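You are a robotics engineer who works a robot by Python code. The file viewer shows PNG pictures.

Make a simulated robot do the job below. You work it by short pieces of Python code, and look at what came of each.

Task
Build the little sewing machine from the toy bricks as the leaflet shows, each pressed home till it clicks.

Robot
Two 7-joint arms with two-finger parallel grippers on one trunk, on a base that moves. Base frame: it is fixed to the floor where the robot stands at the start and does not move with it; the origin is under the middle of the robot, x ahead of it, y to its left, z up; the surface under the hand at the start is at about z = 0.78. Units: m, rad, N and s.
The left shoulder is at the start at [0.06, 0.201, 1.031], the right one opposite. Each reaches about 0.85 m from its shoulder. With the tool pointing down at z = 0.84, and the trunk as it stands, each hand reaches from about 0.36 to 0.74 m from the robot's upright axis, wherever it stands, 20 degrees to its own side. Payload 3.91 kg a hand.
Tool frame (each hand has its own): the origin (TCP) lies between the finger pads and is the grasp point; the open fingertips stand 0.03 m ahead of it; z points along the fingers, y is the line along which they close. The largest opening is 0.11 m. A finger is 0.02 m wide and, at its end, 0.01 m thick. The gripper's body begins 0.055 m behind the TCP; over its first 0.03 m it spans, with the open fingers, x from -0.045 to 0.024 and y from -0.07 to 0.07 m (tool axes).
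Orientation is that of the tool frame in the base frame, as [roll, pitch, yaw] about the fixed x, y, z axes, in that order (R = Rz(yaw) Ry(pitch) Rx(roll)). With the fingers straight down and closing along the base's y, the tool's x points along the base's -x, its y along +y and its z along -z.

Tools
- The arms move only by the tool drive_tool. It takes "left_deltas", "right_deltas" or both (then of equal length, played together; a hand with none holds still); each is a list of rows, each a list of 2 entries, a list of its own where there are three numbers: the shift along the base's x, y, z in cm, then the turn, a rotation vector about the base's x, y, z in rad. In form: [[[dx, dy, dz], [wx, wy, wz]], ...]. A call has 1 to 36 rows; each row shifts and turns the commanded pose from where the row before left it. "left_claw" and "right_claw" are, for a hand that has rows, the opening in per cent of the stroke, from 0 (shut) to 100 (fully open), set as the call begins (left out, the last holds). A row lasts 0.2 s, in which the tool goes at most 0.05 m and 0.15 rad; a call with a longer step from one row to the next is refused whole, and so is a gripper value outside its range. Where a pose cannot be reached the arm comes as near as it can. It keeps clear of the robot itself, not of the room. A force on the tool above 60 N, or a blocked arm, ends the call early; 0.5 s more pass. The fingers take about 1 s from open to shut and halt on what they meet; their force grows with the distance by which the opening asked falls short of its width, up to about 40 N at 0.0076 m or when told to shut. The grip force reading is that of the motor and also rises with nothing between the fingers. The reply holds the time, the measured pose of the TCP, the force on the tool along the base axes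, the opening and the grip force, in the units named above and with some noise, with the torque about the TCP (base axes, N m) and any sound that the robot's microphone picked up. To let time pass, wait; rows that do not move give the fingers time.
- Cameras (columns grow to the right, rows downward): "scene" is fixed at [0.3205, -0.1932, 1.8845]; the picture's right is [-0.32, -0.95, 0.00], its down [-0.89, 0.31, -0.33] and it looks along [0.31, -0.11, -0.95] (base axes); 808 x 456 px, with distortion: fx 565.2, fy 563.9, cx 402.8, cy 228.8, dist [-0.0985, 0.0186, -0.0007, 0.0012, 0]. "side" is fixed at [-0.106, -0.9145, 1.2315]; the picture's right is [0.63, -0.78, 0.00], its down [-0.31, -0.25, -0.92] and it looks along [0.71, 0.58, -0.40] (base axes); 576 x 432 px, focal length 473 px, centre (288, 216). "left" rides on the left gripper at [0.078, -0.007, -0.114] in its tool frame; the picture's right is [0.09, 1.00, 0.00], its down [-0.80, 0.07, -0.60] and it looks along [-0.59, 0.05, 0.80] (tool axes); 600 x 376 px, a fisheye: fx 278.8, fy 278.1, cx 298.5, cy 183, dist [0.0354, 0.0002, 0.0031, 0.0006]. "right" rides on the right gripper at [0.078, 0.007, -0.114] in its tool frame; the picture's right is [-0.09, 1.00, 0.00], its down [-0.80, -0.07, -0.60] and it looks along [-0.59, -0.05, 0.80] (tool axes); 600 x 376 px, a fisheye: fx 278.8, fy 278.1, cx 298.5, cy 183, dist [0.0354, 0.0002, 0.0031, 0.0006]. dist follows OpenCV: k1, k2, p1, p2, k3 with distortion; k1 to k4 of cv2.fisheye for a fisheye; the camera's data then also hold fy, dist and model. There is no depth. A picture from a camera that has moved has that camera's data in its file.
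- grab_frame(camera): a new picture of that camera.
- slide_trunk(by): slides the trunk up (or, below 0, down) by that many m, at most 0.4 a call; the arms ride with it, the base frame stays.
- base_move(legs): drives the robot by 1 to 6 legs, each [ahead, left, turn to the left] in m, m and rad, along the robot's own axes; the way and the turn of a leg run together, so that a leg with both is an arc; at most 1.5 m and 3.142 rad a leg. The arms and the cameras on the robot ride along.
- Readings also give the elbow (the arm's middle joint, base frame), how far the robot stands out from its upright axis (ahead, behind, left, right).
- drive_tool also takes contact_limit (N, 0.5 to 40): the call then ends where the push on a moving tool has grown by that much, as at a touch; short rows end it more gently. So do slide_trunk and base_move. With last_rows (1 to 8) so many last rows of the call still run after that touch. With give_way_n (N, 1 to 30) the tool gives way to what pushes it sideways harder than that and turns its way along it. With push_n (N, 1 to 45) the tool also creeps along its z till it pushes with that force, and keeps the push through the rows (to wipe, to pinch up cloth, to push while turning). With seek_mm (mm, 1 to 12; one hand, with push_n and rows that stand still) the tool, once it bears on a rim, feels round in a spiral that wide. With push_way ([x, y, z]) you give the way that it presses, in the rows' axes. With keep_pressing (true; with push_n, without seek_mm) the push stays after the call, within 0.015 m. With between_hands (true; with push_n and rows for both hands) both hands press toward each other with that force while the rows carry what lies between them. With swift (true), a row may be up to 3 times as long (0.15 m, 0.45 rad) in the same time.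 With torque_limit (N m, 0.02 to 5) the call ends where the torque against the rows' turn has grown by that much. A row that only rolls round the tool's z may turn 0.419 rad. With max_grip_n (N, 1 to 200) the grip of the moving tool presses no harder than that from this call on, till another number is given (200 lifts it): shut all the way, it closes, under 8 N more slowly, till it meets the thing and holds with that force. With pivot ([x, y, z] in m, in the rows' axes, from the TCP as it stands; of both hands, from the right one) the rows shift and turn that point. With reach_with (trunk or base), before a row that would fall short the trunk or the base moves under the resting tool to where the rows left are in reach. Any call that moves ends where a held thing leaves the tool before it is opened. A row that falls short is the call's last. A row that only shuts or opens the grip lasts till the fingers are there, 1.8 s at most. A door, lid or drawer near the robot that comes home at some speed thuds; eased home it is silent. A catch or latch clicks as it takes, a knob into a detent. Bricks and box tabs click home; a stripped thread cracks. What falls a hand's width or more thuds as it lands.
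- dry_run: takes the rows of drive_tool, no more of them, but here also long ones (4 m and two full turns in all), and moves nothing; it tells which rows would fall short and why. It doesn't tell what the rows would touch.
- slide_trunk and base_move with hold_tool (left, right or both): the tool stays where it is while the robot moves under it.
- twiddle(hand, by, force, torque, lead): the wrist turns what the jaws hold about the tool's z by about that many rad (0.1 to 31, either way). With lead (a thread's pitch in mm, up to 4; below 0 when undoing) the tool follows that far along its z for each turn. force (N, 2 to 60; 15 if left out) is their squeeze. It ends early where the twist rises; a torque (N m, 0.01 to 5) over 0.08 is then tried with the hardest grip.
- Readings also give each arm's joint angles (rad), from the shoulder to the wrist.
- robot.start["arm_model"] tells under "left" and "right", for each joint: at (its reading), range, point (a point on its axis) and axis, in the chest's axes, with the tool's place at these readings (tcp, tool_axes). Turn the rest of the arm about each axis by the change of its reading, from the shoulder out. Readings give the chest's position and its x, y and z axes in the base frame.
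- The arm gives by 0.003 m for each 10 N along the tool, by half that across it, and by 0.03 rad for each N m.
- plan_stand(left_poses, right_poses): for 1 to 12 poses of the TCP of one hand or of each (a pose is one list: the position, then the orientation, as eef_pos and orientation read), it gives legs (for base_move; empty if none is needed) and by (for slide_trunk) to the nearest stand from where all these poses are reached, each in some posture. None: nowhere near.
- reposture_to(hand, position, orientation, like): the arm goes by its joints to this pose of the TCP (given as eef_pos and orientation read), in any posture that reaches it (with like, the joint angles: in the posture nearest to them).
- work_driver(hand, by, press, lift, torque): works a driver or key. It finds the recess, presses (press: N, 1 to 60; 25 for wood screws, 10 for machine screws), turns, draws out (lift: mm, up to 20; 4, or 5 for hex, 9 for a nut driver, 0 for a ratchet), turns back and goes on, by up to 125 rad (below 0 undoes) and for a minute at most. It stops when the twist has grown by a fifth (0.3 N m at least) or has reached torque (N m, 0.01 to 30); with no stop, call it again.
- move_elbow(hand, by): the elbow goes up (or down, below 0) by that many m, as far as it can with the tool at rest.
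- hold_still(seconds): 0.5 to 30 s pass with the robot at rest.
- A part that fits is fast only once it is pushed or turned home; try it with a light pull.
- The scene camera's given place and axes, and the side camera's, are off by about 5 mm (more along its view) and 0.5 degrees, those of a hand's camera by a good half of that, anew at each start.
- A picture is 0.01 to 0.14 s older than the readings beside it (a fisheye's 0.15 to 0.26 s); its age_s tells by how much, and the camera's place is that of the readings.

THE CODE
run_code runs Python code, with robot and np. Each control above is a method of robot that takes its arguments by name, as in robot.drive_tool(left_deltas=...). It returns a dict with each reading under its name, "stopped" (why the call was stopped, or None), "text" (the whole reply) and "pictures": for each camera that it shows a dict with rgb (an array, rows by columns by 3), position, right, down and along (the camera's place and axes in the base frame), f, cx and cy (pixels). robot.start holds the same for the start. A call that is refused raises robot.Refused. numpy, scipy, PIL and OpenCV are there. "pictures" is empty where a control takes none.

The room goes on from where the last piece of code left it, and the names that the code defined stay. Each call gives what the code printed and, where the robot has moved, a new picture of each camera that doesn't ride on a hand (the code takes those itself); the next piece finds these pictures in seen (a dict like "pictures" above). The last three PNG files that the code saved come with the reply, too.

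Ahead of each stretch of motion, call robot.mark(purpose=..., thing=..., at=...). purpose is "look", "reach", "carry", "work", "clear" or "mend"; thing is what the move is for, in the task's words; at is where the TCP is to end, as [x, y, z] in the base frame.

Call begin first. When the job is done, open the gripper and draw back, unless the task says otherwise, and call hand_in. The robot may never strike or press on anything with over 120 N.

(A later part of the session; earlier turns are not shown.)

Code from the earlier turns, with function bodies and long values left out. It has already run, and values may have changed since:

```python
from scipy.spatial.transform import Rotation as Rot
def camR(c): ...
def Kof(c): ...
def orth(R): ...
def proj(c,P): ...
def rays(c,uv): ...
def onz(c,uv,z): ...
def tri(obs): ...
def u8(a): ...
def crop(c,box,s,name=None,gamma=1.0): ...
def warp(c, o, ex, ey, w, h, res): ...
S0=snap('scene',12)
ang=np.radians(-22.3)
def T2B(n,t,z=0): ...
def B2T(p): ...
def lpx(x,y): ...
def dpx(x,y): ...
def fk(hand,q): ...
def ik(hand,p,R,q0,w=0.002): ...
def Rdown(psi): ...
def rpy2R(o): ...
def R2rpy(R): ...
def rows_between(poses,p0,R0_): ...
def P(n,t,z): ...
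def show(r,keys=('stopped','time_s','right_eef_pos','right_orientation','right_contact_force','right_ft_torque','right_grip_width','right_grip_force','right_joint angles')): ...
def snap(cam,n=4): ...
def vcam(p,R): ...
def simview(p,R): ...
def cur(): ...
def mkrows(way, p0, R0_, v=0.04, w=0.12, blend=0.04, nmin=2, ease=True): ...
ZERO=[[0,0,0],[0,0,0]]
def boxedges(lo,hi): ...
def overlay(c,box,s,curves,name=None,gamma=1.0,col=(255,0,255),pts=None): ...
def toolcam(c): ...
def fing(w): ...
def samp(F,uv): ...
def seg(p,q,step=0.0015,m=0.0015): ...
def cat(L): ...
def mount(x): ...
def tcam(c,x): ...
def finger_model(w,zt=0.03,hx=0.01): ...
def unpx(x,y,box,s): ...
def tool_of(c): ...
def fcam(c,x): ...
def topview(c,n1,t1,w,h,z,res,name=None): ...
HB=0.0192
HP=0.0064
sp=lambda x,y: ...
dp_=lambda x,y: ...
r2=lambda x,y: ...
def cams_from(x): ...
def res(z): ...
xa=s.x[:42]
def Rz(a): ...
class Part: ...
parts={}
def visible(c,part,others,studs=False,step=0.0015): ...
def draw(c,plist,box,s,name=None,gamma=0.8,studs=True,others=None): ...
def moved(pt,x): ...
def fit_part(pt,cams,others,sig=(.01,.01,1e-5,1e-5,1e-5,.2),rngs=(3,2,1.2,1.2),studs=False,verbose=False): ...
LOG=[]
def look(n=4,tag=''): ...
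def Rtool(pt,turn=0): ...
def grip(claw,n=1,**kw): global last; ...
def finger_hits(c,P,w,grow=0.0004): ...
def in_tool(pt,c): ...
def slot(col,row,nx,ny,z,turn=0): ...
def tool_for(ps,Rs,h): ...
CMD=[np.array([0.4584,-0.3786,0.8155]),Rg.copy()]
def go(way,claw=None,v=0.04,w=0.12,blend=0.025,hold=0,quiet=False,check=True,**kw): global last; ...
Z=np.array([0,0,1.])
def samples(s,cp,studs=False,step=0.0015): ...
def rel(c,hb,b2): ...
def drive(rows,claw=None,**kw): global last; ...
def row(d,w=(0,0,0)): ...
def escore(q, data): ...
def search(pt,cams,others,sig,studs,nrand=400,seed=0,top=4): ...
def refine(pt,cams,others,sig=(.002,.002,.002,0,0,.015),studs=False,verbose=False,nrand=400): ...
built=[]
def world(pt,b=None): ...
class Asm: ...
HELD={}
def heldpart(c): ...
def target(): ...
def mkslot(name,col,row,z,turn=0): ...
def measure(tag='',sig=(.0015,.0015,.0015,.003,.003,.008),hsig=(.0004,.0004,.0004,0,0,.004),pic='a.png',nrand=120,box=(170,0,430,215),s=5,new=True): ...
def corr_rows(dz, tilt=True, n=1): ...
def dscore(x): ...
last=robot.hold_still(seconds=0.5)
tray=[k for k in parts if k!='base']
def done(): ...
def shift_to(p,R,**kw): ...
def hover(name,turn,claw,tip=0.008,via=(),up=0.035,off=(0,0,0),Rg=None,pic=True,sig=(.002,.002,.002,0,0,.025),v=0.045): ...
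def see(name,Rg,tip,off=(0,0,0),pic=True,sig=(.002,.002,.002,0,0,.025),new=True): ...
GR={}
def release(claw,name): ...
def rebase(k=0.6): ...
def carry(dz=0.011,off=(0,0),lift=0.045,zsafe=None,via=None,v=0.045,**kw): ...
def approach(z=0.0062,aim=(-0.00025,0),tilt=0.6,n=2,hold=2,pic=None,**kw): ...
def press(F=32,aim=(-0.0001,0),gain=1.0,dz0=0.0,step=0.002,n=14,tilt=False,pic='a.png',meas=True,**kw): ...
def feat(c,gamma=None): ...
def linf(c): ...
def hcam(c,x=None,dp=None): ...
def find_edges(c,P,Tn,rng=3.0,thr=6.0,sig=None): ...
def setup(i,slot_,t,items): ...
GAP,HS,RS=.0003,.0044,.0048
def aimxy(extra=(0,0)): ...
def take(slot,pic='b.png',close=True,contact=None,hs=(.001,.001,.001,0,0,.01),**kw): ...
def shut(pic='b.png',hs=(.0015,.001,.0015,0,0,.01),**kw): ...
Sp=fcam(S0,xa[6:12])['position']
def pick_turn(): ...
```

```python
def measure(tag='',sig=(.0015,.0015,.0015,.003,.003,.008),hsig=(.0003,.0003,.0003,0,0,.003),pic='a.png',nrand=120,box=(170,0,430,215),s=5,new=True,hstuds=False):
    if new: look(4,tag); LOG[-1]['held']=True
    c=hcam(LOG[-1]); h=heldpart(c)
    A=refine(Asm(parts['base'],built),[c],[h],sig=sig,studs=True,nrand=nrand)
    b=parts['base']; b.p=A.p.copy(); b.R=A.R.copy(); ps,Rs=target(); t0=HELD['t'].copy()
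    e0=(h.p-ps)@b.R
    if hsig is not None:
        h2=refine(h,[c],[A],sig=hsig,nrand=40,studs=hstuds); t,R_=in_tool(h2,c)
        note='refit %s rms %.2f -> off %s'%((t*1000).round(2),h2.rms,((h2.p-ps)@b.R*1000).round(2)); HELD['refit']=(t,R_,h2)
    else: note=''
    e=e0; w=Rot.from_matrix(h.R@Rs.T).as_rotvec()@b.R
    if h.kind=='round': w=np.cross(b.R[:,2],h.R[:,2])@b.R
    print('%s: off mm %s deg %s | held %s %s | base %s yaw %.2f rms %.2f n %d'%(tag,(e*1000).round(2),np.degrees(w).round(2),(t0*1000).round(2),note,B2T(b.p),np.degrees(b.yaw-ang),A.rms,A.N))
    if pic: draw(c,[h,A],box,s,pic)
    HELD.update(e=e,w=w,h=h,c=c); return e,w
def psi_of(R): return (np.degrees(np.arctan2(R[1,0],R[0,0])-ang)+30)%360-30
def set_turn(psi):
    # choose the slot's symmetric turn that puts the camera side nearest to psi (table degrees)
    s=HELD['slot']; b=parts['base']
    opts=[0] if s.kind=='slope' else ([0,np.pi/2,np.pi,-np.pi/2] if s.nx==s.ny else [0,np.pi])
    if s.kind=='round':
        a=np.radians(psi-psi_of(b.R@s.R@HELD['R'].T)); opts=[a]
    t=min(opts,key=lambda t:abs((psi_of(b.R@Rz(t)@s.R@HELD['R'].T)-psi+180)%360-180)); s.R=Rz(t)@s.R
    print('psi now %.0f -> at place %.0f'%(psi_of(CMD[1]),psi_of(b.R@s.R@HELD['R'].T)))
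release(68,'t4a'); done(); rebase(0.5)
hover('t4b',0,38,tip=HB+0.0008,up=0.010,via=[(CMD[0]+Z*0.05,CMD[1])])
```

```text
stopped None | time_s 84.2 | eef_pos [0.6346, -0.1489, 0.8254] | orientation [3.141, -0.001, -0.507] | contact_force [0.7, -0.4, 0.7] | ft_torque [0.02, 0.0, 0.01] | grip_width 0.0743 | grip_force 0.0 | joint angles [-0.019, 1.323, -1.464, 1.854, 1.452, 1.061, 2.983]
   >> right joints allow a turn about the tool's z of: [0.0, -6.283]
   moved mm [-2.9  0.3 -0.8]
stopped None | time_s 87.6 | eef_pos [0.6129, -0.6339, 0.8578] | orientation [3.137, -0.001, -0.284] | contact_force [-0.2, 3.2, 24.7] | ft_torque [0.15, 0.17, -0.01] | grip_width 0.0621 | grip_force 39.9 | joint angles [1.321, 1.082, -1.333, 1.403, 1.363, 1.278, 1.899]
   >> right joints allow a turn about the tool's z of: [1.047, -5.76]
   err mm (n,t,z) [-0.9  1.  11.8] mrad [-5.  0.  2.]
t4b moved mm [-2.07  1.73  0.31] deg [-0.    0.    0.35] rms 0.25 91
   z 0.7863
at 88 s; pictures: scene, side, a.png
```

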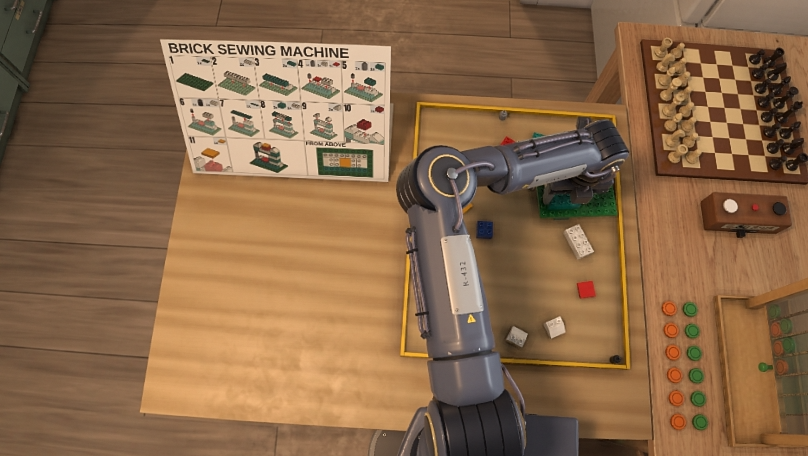

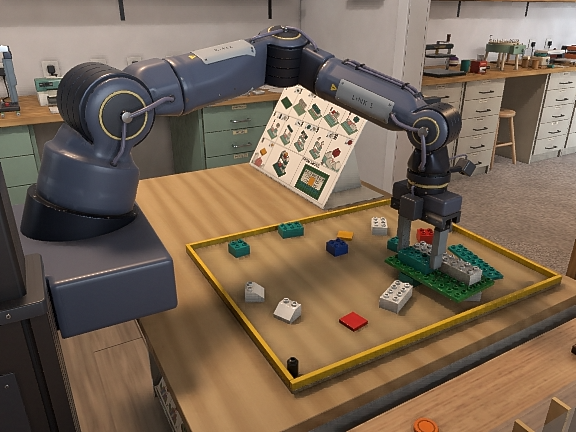

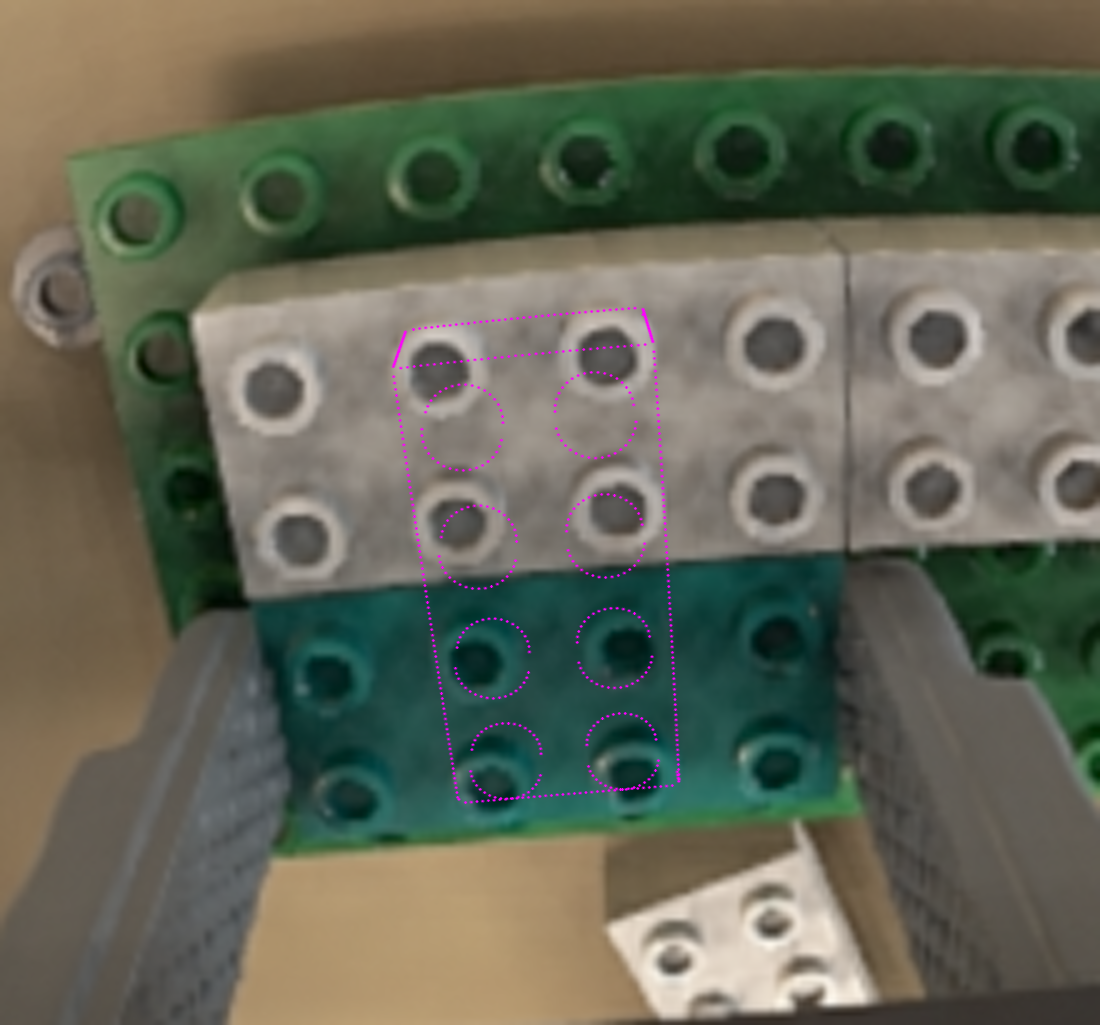

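```python
robot.mark(purpose='mend',thing='green plate with the bricks built so far',at=(CMD[0]+Z*0.045).tolist())
go([(CMD[0]+Z*0.045,CMD[1])],v=0.02,hold=2); print([l for l in last['text'].split('\n') if 'mean' in l])
c=look(4,'lifted asm'); LOG[-1]['held']=c['held']=True
p,R=c['tool']; A=Asm(parts['base'],built); sl=built[2]
A.R=R@np.array([[0,1,0],[1,0,0],[0,0,-1.]]); A.p=p+R@np.array([-0.001,0,0.039])-A.R@sl.p
A=refine(A,[c],[],sig=(.002,.002,.002,.01,.01,.01),studs=True,nrand=300,verbose=True); print(in_tool(A,c),A.rms)
draw(c,[A],(150,0,600,230),3.5,'a.png')
D4=snap('side',4); crop(D4,(330,210,520,340),7,'b.png')
```

```text
stopped None | time_s 89.1 | eef_pos [0.6137, -0.6345, 0.8915] | orientation [3.141, -0.001, -0.283] | contact_force [-0.2, -0.6, -1.0] | ft_torque [0.05, -0.01, 0.0] | grip_width 0.0621 | grip_force 40.1 | joint angles [1.302, 1.026, -1.384, 1.419, 1.319, 1.33, 1.899]
   >> right joints allow a turn about the tool's z of: [1.047, -5.585]
   err mm (n,t,z) [0.1 0.8 0.5] mrad [-1. -1.  3.]
['left_mean force: [-0.08, 0.18, 0.13]', 'right_mean force: [0.13, 0.08, -0.48]']
asm moved mm [-0.02  0.15 -2.57] deg [ 0.36  0.   -0.15] rms 0.31 1622
(array([0.015 , 0.0318, 0.0448]), array([[-0.0027,  1.    ,  0.0017],
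       [ 1.    ,  0.0027,  0.006 ],
       [ 0.006 ,  0.0018, -1.    ]])) 0.3144894488436843
at 89 s; pictures: scene, side, a.png, b.png
```

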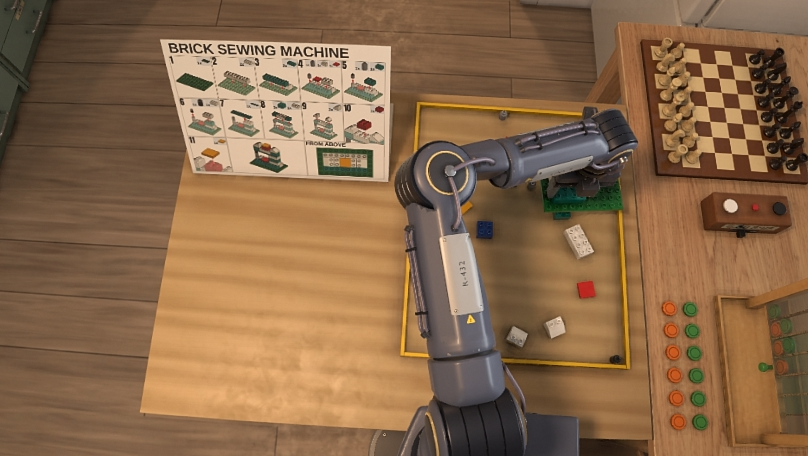

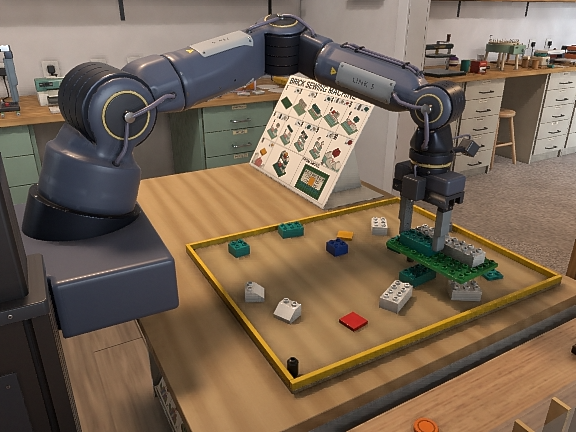

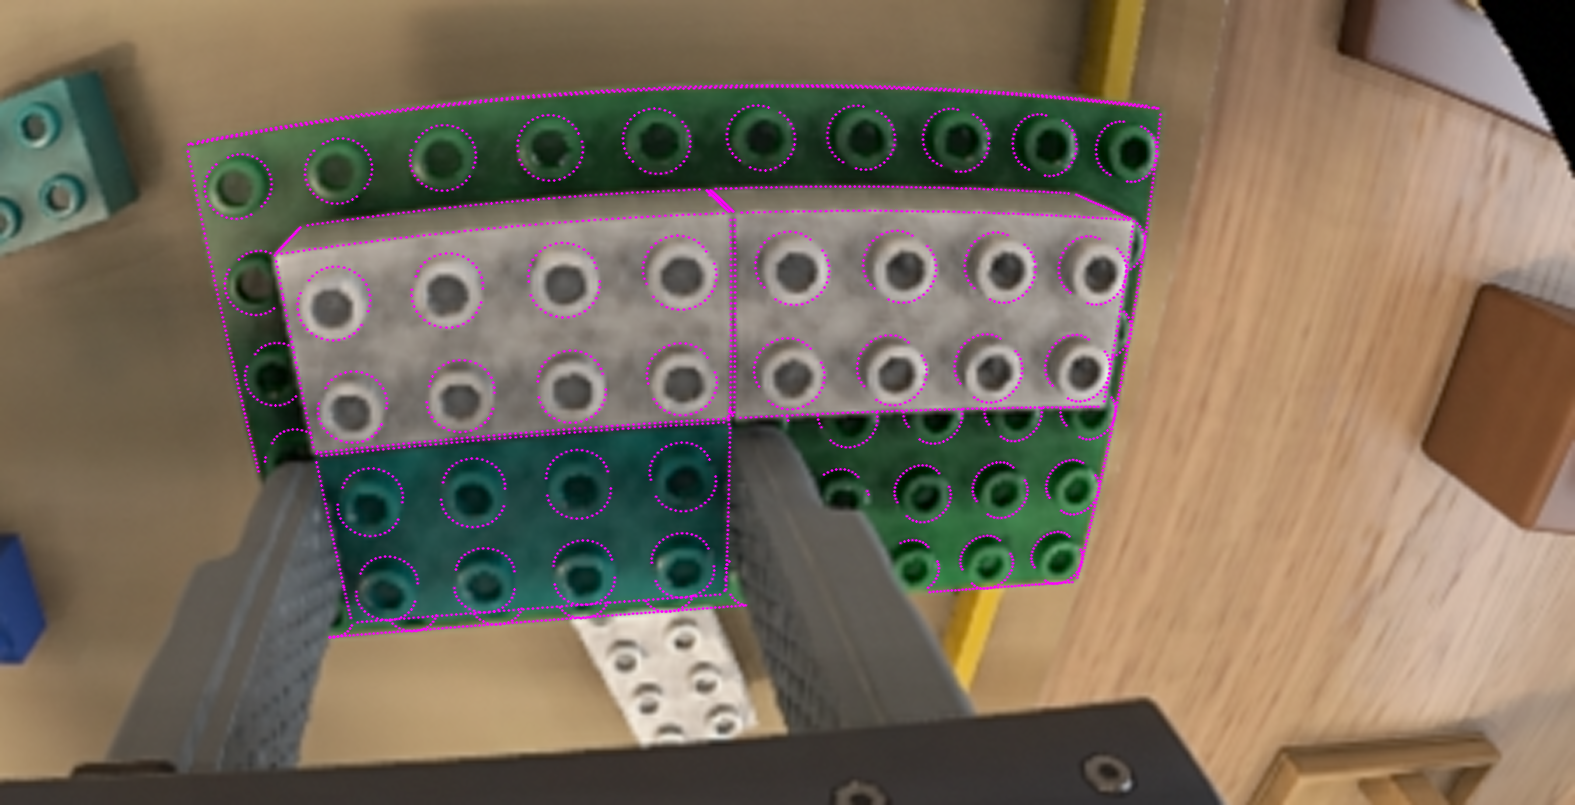

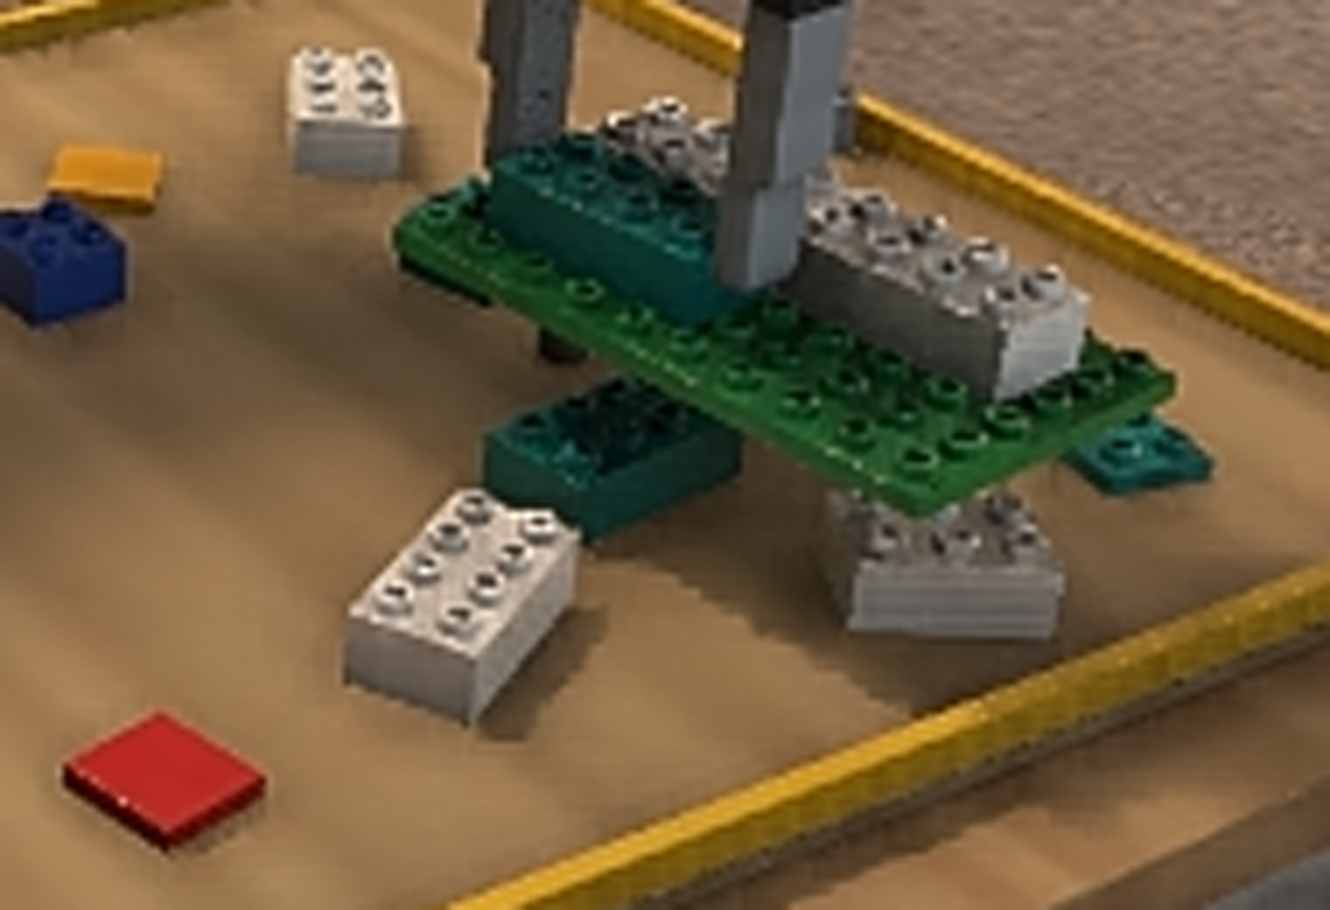

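```python
tA,RA=in_tool(A,c); b=parts['base']
Rs=Rz(ang+np.radians(-93)); ps=T2B(0.657,0.069,0.7834)
pp,Rp=tool_for(ps,Rs,(tA,RA))
robot.mark(purpose='mend',thing='green plate with the bricks built so far',at=pp.tolist())
go([(np.r_[pp[:2],CMD[0][2]],Rp),(pp+Z*0.005,Rp)],v=0.035,blend=0.02)
drive([row([0,0,-0.002])]*6,contact_limit=3)
c=look(4,'set down'); LOG[-1]['held']=c['held']=True
p,R=c['tool']; b.p=p+R@tA; b.R=R@RA
# the plate is 6.4 mm thick
b.p=b.p-b.R[:,2]*0.0032; b.h=HP
for it in built: it.p[2]+=0.0032
A=refine(Asm(b,built),[c],[],sig=(.001,.001,.001,.003,.003,.005),studs=True,nrand=100,verbose=True); b.p,b.R=A.p.copy(),A.R.copy(); print(B2T(b.p),np.degrees(b.yaw-ang),b.R[:,2])
draw(c,[A],(150,0,600,230),3.5,'a.png')
```

```text
stopped None | time_s 93.3 | eef_pos [0.6358, -0.1475, 0.8342] | orientation [3.136, 0.002, -0.436] | contact_force [0.9, 0.1, -1.5] | ft_torque [0.04, 0.0, 0.03] | grip_width 0.0621 | grip_force 40.6 | joint angles [-0.035, 1.321, -1.497, 1.852, 1.431, 1.094, 2.93]
   >> right joints allow a turn about the tool's z of: [0.0, -6.283]
   err mm (n,t,z) [0.7 3.  1.2] mrad [2. 3. 3.]
stopped stopped in row 5 (right hand): the force on the tool changed by as much as was asked; the commanded pose now lies on the row's line, as far along as the tool got | time_s 94.8 | eef_pos [0.6336, -0.1469, 0.8273] | orientation [3.136, -0.004, -0.437] | contact_force [0.1, -0.6, 0.3] | ft_torque [0.06, 0.02, -0.06] | grip_width 0.0621 | grip_force 39.8 | joint angles [-0.031, 1.33, -1.48, 1.857, 1.447, 1.075, 2.923]
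   >> right joints allow a turn about the tool's z of: [0.0, -6.283]
   >> stopped in row 5 (right hand): the force on the tool changed by as much as was asked; the commanded pose now lies on the row's line, as far along as the tool got
   moved mm [-2.3 -0.3 -6.9]
asm moved mm [-0.01 -0.02 -0.06] deg [-0.17 -0.04  0.09] rms 0.33 1663
[0.6556 0.0717 0.7795] -92.80647896234478 [-0.0029  0.0035  1.    ]
at 95 s; pictures: scene, side, a.png
```

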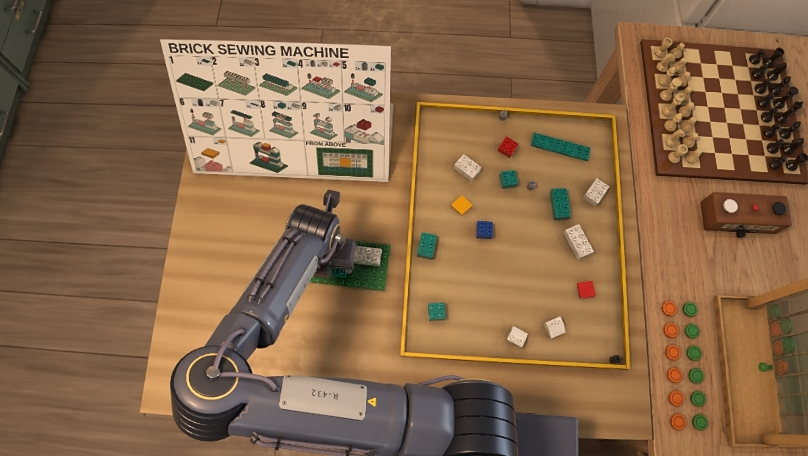

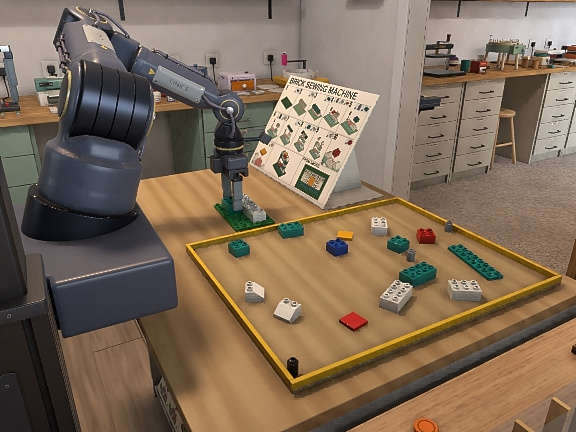

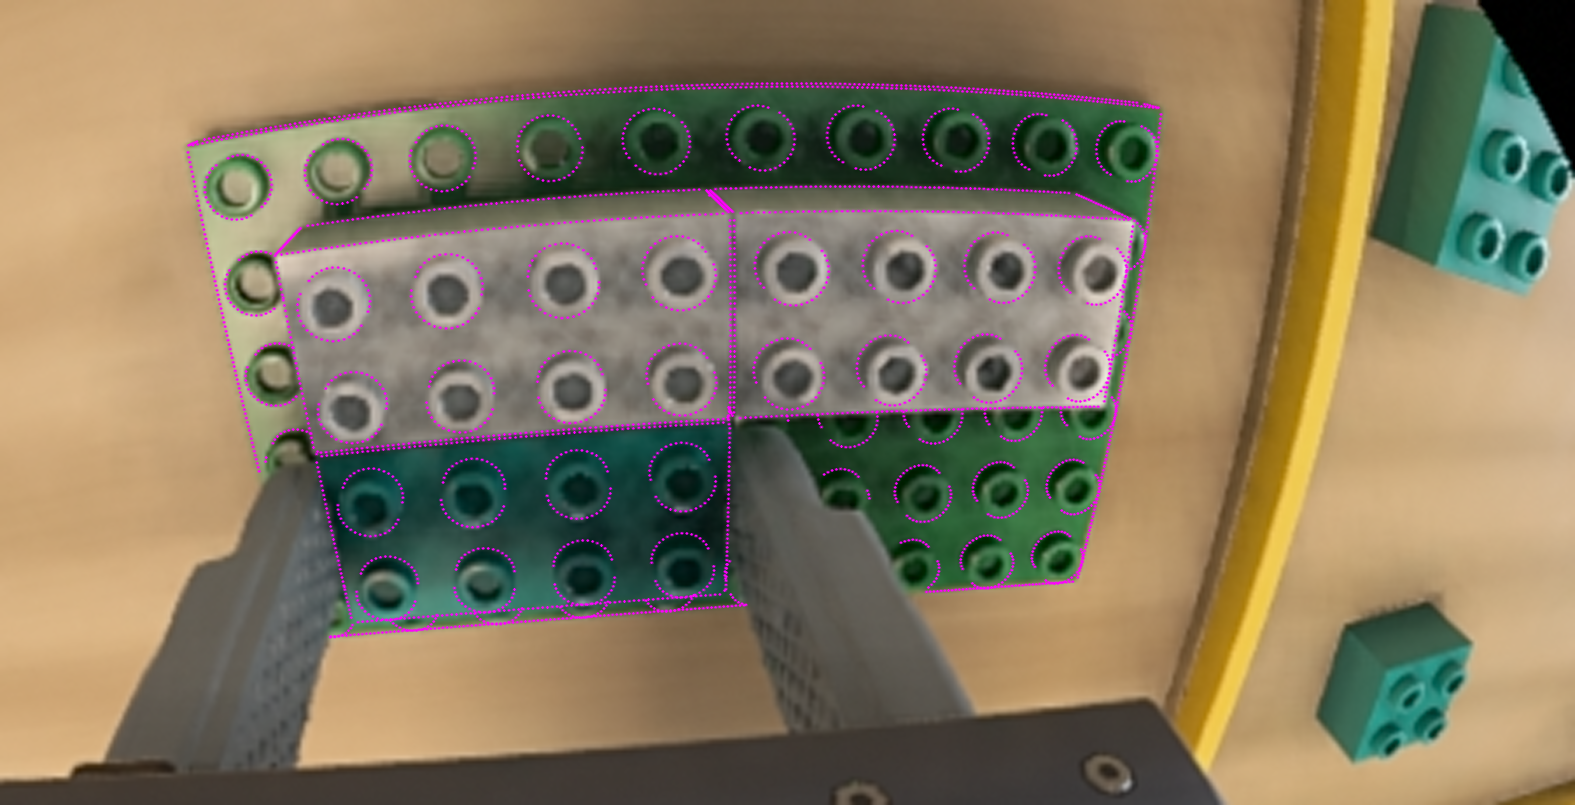

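```python
def remap(keys,show_=True):
    S=snap('scene',6); Sc=fcam(S,xa[6:12]); linf(S); Sc['L']=S['L']
    for k in keys:
        q=refine(parts[k],[Sc],[parts[j] for j in tray],sig=(.002,.002,0,0,0,.03),nrand=80)
        print(k,(B2T(q.p-parts[k].p)*1000).round(1)[:2],round(np.degrees(q.yaw-parts[k].yaw),1),'rms %.2f'%q.rms,end=' | '); parts[k]=q
    if show_: draw(Sc,[parts[k] for k in keys],(400,95,645,375),4.5,'b.png',studs=False)
    print(); return Sc
S2=remap(tray)
_go=go
def go(way,claw=None,**kw):
    if claw is not None and claw*0.0011<last['right_grip_width']-0.002:
        b=parts['base']; top=b.p[2]+max([it.p[2]+it.h for it in built])+HS; tipz=cur()[0][2]-0.03
        assert not (np.linalg.norm((cur()[0]-b.p)[:2])<0.12 and tipz<top) or kw.pop('ok',False),'fingers not clear'
    kw.pop('ok',None)
    return _go(way,claw=claw,**kw)
release(68,'t4a'); rebase(0.5)
hover('t4b',0,None,tip=HB+0.0008,up=0.011,via=[(CMD[0]+Z*0.05,CMD[1])])
```

```text
w4c [-0.6  0.2] -0.1 rms 0.15 | t4b [ 0.1 -1. ] 0.3 rms 0.29 | t3 [-0.   0.3] -0.1 rms 0.28 | w3a [-0.5 -0.2] 0.4 rms 0.28 | w3b [ 0.2 -1.7] -0.4 rms 0.15 | t2a [-0.4  0.4] -0.0 rms 0.31 | t2b [-0.5  0.2] -0.1 rms 0.15 | red [-0.8  0.2] -0.1 rms 0.16 | blue [-0.5  0.4] 0.3 rms 0.29 | p8 [ 0.9 -0.1] -0.1 rms 0.29 | otile [ 0.  -0.1] -0.6 rms 0.30 | rtile [-1.   0.1] 0.5 rms 0.44 | s1 [-0.1 -0.2] -0.7 rms 0.28 | s2 [-0.1 -0.1] 0.3 rms 0.14 | gA [-0.8  0.5] 0.0 rms 0.28 | gB [-0.8  0.3] 0.0 rms 0.15 | blk [-0.1  0.5] 0.0 rms 0.15 | 
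stopped None | time_s 95.6 | eef_pos [0.6342, -0.1489, 0.8273] | orientation [3.136, -0.003, -0.437] | contact_force [-0.5, 0.2, 0.4] | ft_torque [-0.01, 0.0, 0.0] | grip_width 0.0742 | grip_force 0.0 | joint angles [-0.03, 1.328, -1.48, 1.855, 1.445, 1.075, 2.923]
   >> right joints allow a turn about the tool's z of: [0.0, -6.283]
   moved mm [ 1.3 -1.6  0. ]
stopped None | time_s 99.1 | eef_pos [0.6122, -0.6341, 0.846] | orientation [3.141, 0.003, -0.278] | contact_force [-0.2, 0.2, -0.6] | ft_torque [-0.02, 0.0, -0.03] | grip_width 0.0742 | grip_force 0.1 | joint angles [1.326, 1.108, -1.337, 1.398, 1.391, 1.283, 1.888]
   >> right joints allow a turn about the tool's z of: [1.047, -5.76]
   err mm (n,t,z) [-1.6  1.6 -1. ] mrad [0. 3. 2.]
t4b moved mm [-0.46  0.51  0.27] deg [ 0.   -0.    0.12] rms 0.19 169
   z 0.7863
at 99 s; pictures: scene, side, b.png, a.png
```

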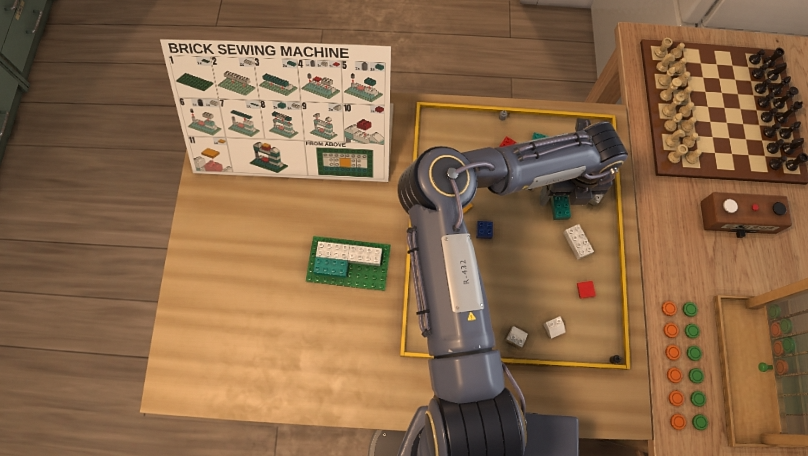

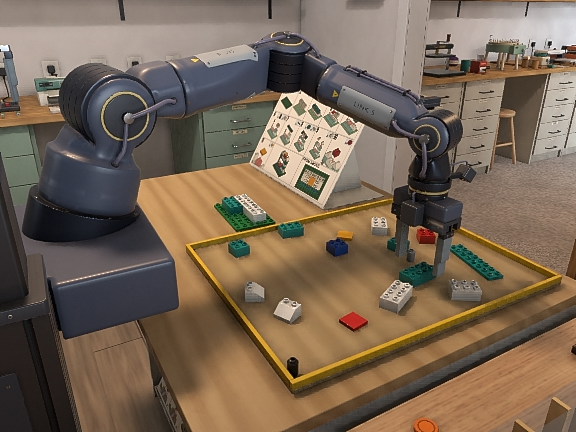

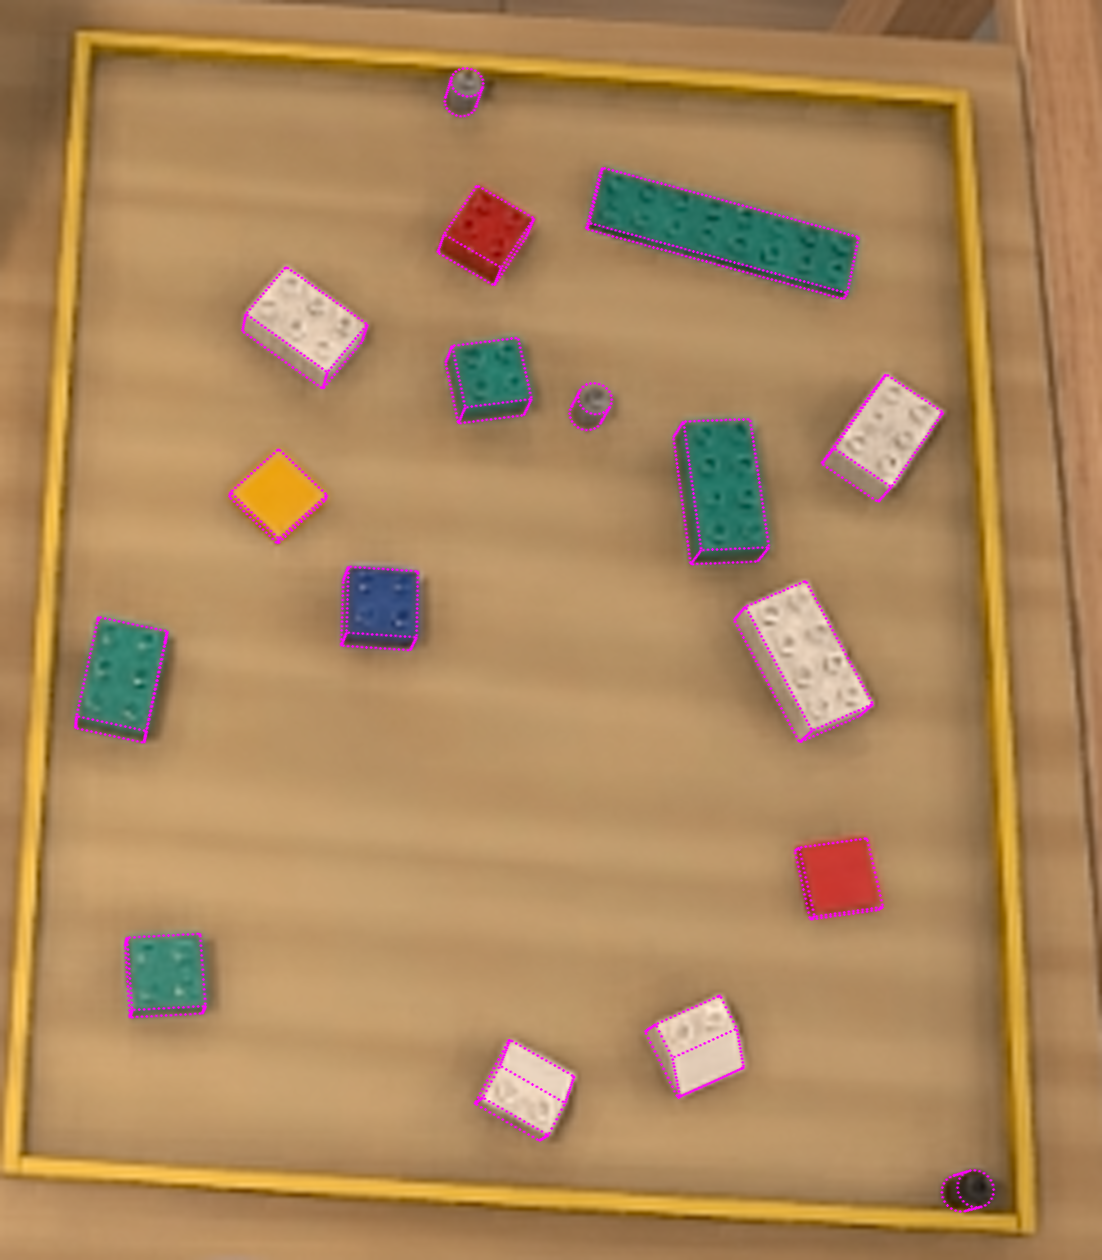

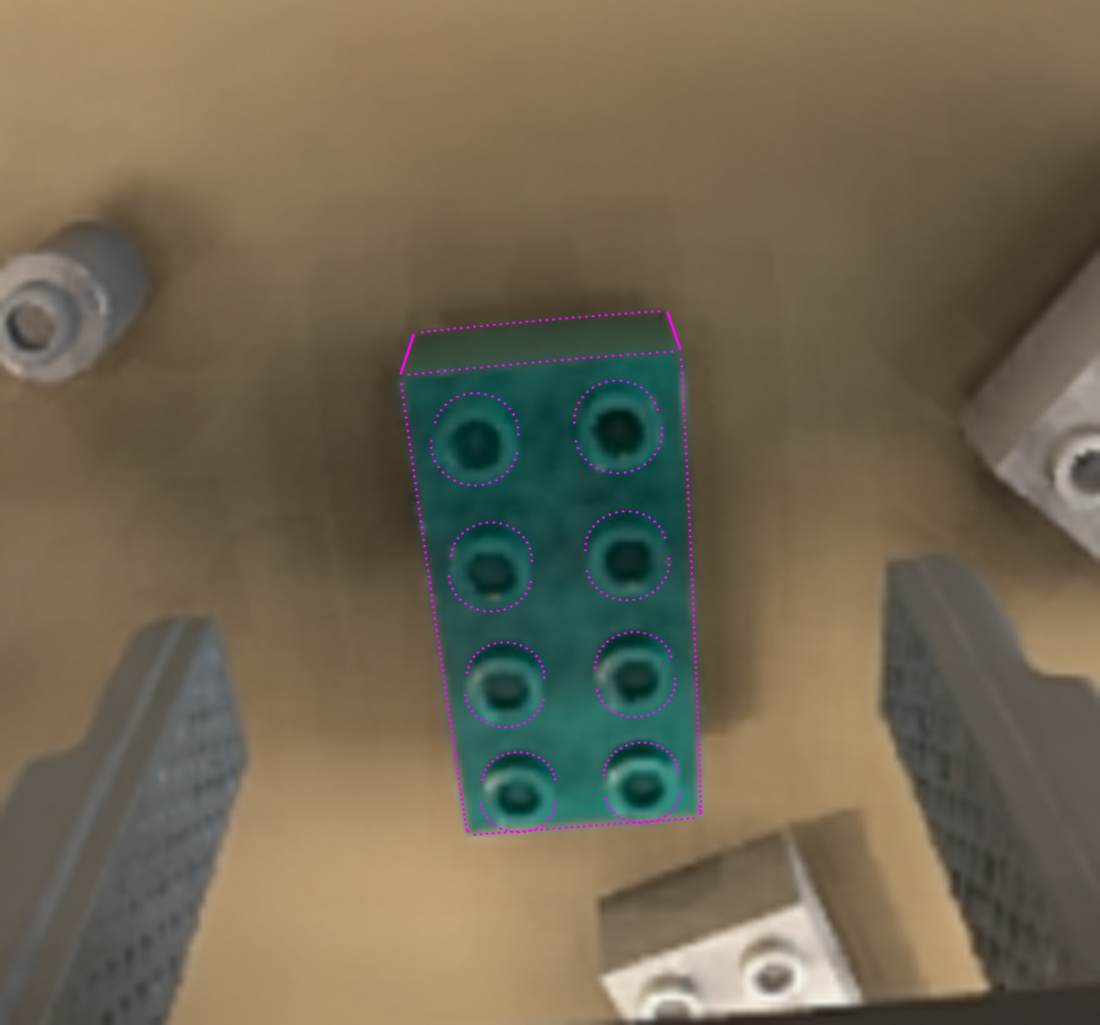

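```python
def relmove(claw=None,n=2,hold=2,**kw):
    q=GR['q']; Rg=GR['Rg']; p,R=GR['c']['tool']
    pg=q.W(np.array(GR['off'],float)+[0,0,GR['tip']])-Rg[:,2]*0.03
    d=pg-p; w=Rot.from_matrix(Rg@R.T).as_rotvec(); w[:2]*=0.5
    return drive([row(d/n,w/n)]*n+[ZERO]*hold,claw=claw,**kw)
GR['tip']=HB+0.001
relmove(claw=33); parts['t4b']=GR['q']
q=see('t4b',GR['Rg'],HB+0.001,sig=(.001,.001,.001,0,0,.01)); t,R_=in_tool(q,GR['c']); print('in tool',t*1000,'tips over top face mm',(t[2]-0.03-HB)*1000)
```

```text
stopped None | time_s 100.0 | eef_pos [0.6154, -0.6373, 0.8368] | orientation [3.141, 0.003, -0.278] | contact_force [-0.1, -0.3, 0.2] | ft_torque [0.03, 0.01, -0.01] | grip_width 0.0365 | grip_force 0.1 | joint angles [1.34, 1.126, -1.321, 1.379, 1.4, 1.272, 1.894]
   >> right joints allow a turn about the tool's z of: [1.047, -5.76]
   moved mm [ 4.2 -1.7 -9.2]
t4b moved mm [2.31 0.05 0.62] deg [ 0.   -0.   -0.09] rms 0.15 169
   z 0.7869
in tool [-0.5329 -0.8626 49.9081] tips over top face mm 0.708052925215686
at 100 s; pictures: scene, side, a.png
```

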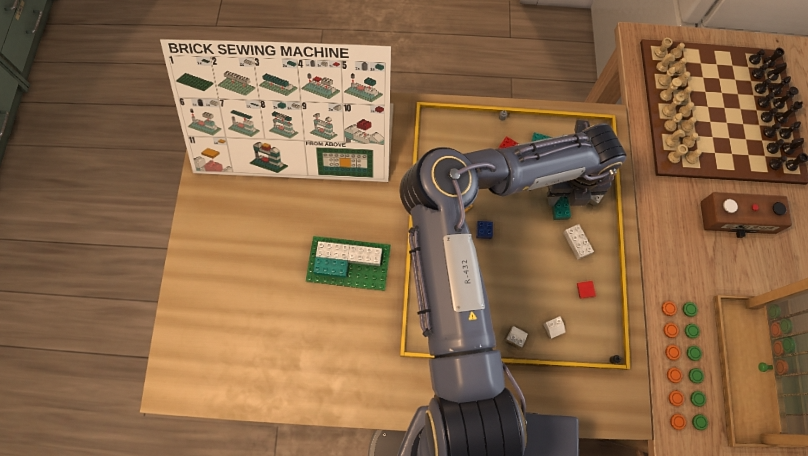

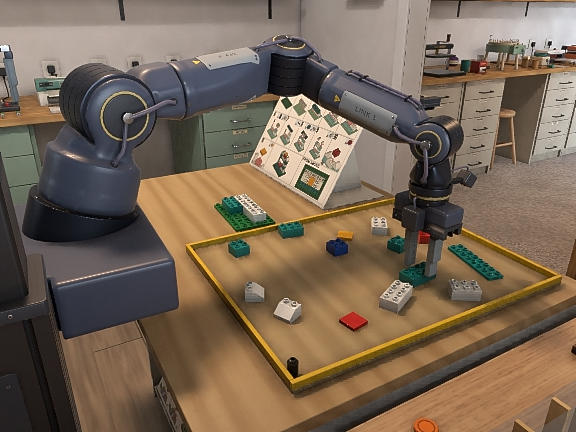

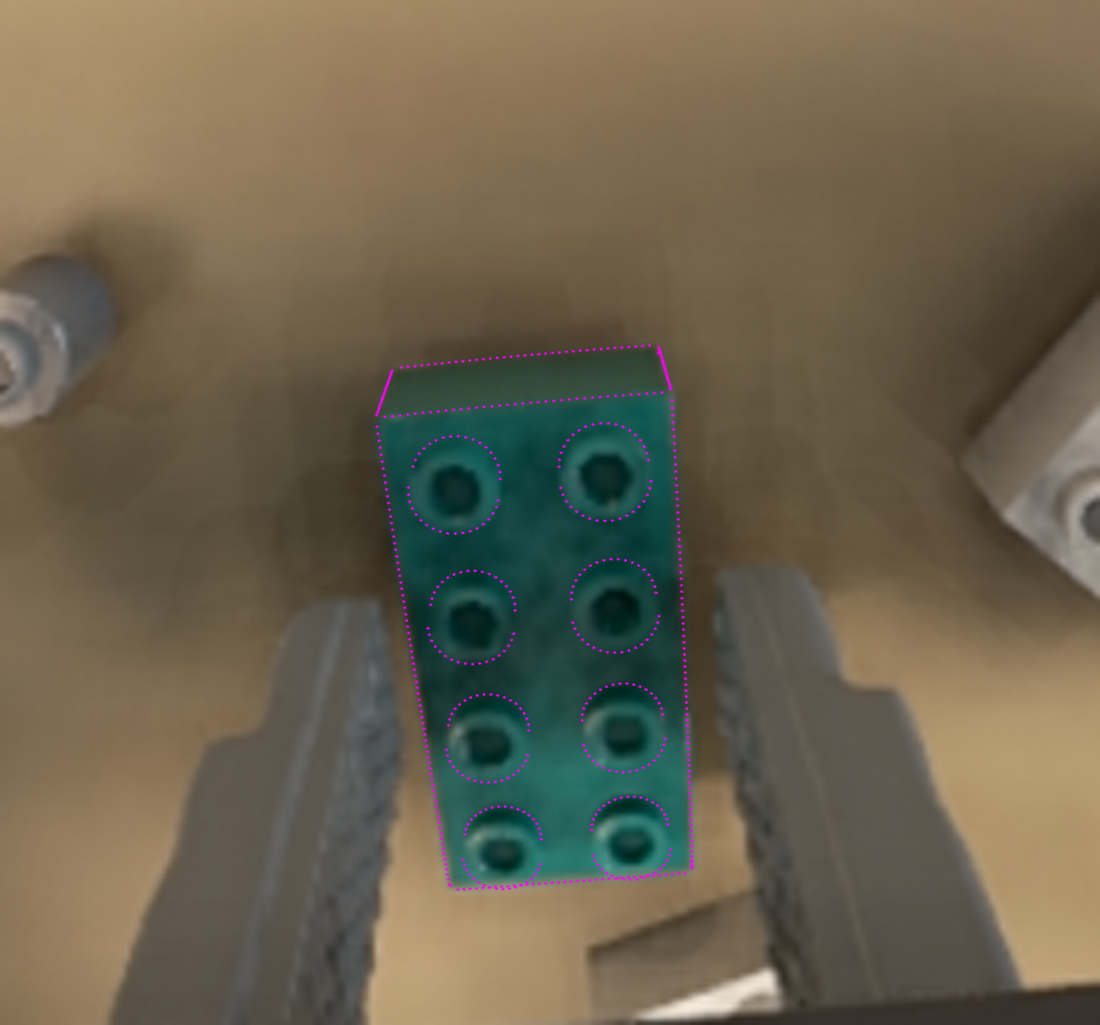

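```python
HELD.clear(); HELD.update(part=parts['t4b'],slot=mkslot('t4b',5,1,0),t=t*[1,0,1],R=R_)
shut(max_grip_n=25)
set_turn(87)
```

```text
stopped None | time_s 101.2 | eef_pos [0.6151, -0.6371, 0.8366] | orientation [3.141, 0.001, -0.278] | contact_force [-0.3, 0.3, -0.4] | ft_torque [0.01, 0.03, 0.04] | grip_width 0.0249 | grip_force 22.3 | joint angles [1.339, 1.124, -1.319, 1.382, 1.4, 1.269, 1.892]
   >> right joints allow a turn about the tool's z of: [1.047, -5.76]
   moved mm [-0.4  0.1 -0.2]
held [-0.44  0.   49.93] rms 0.18 122 bottom z 0.7867
psi now 6 -> at place 87
at 101 s; pictures: scene, side, b.png
```

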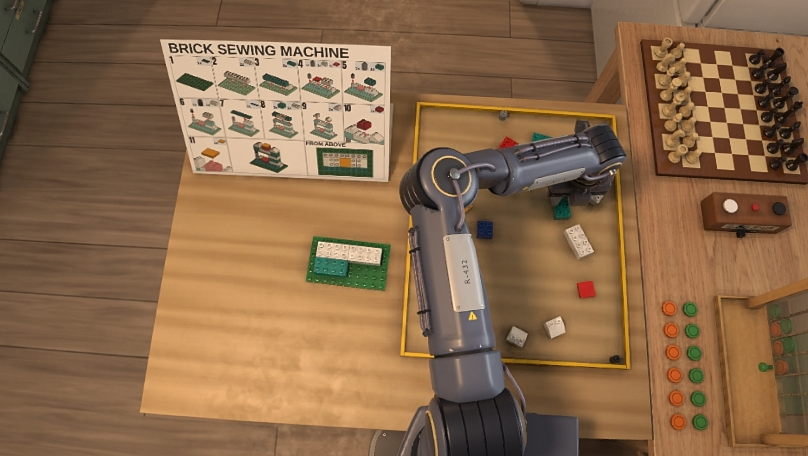

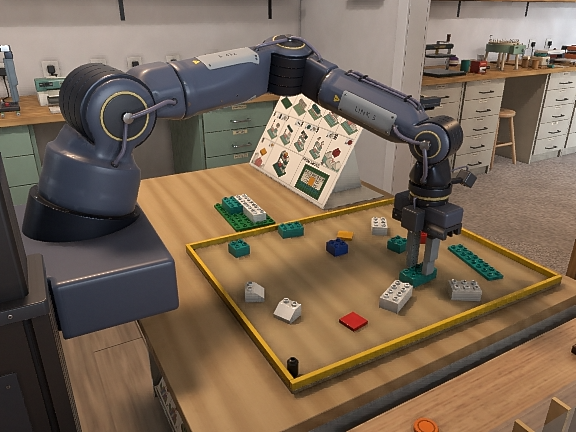

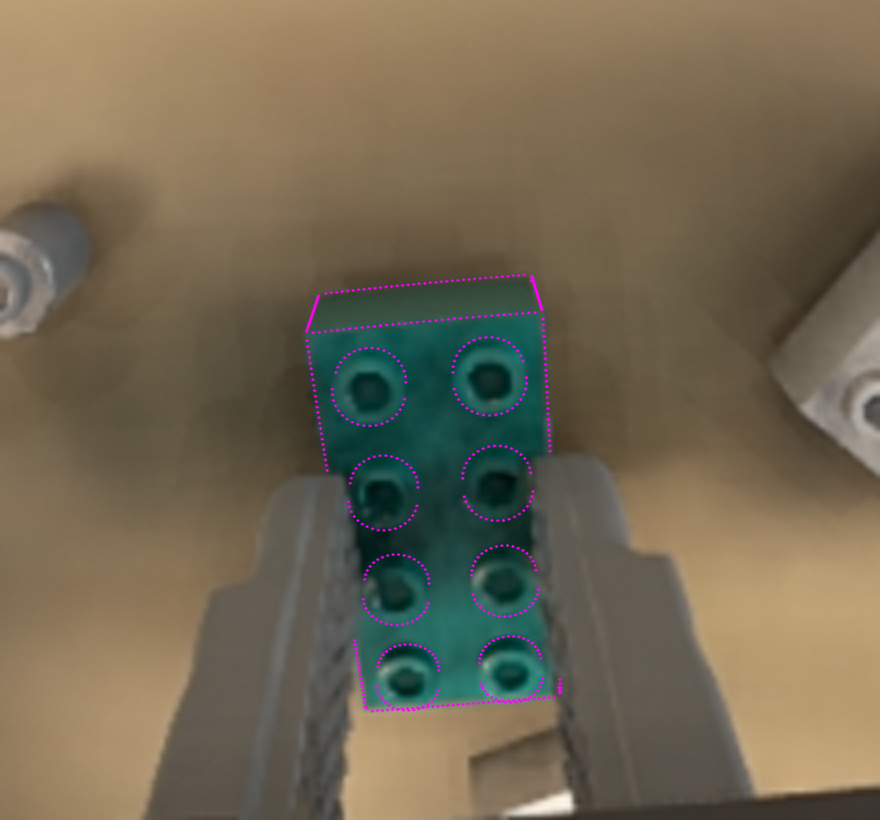

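```python
carry(off=(0.004,-0.004),dz=0.012,v=0.04)
```

```text
stopped None | time_s 104.9 | eef_pos [0.5992, -0.205, 0.8492] | orientation [-3.14, 0.001, 1.127] | contact_force [-0.3, -0.2, -0.2] | ft_torque [-0.02, 0.02, 0.02] | grip_width 0.0249 | grip_force 22.8 | joint angles [0.007, 1.096, -1.412, 2.047, 1.361, 0.911, 1.155]
   >> right joints allow a turn about the tool's z of: [1.745, -6.109]
   err mm (n,t,z) [-1.6  0.4  1.4] mrad [ 3.  1. -2.]
hover: off mm [ 3.28 -5.49 11.77] deg [-0.06 -0.05 -0.02] | held [-0.44  0.   49.93] refit [-0.61 -0.04 50.44] rms 0.28 -> off [ 3.44 -5.54 11.26] | base [0.6553 0.0714 0.7812] yaw -92.92 rms 0.29 n 869
at 105 s; pictures: scene, side, a.png
```

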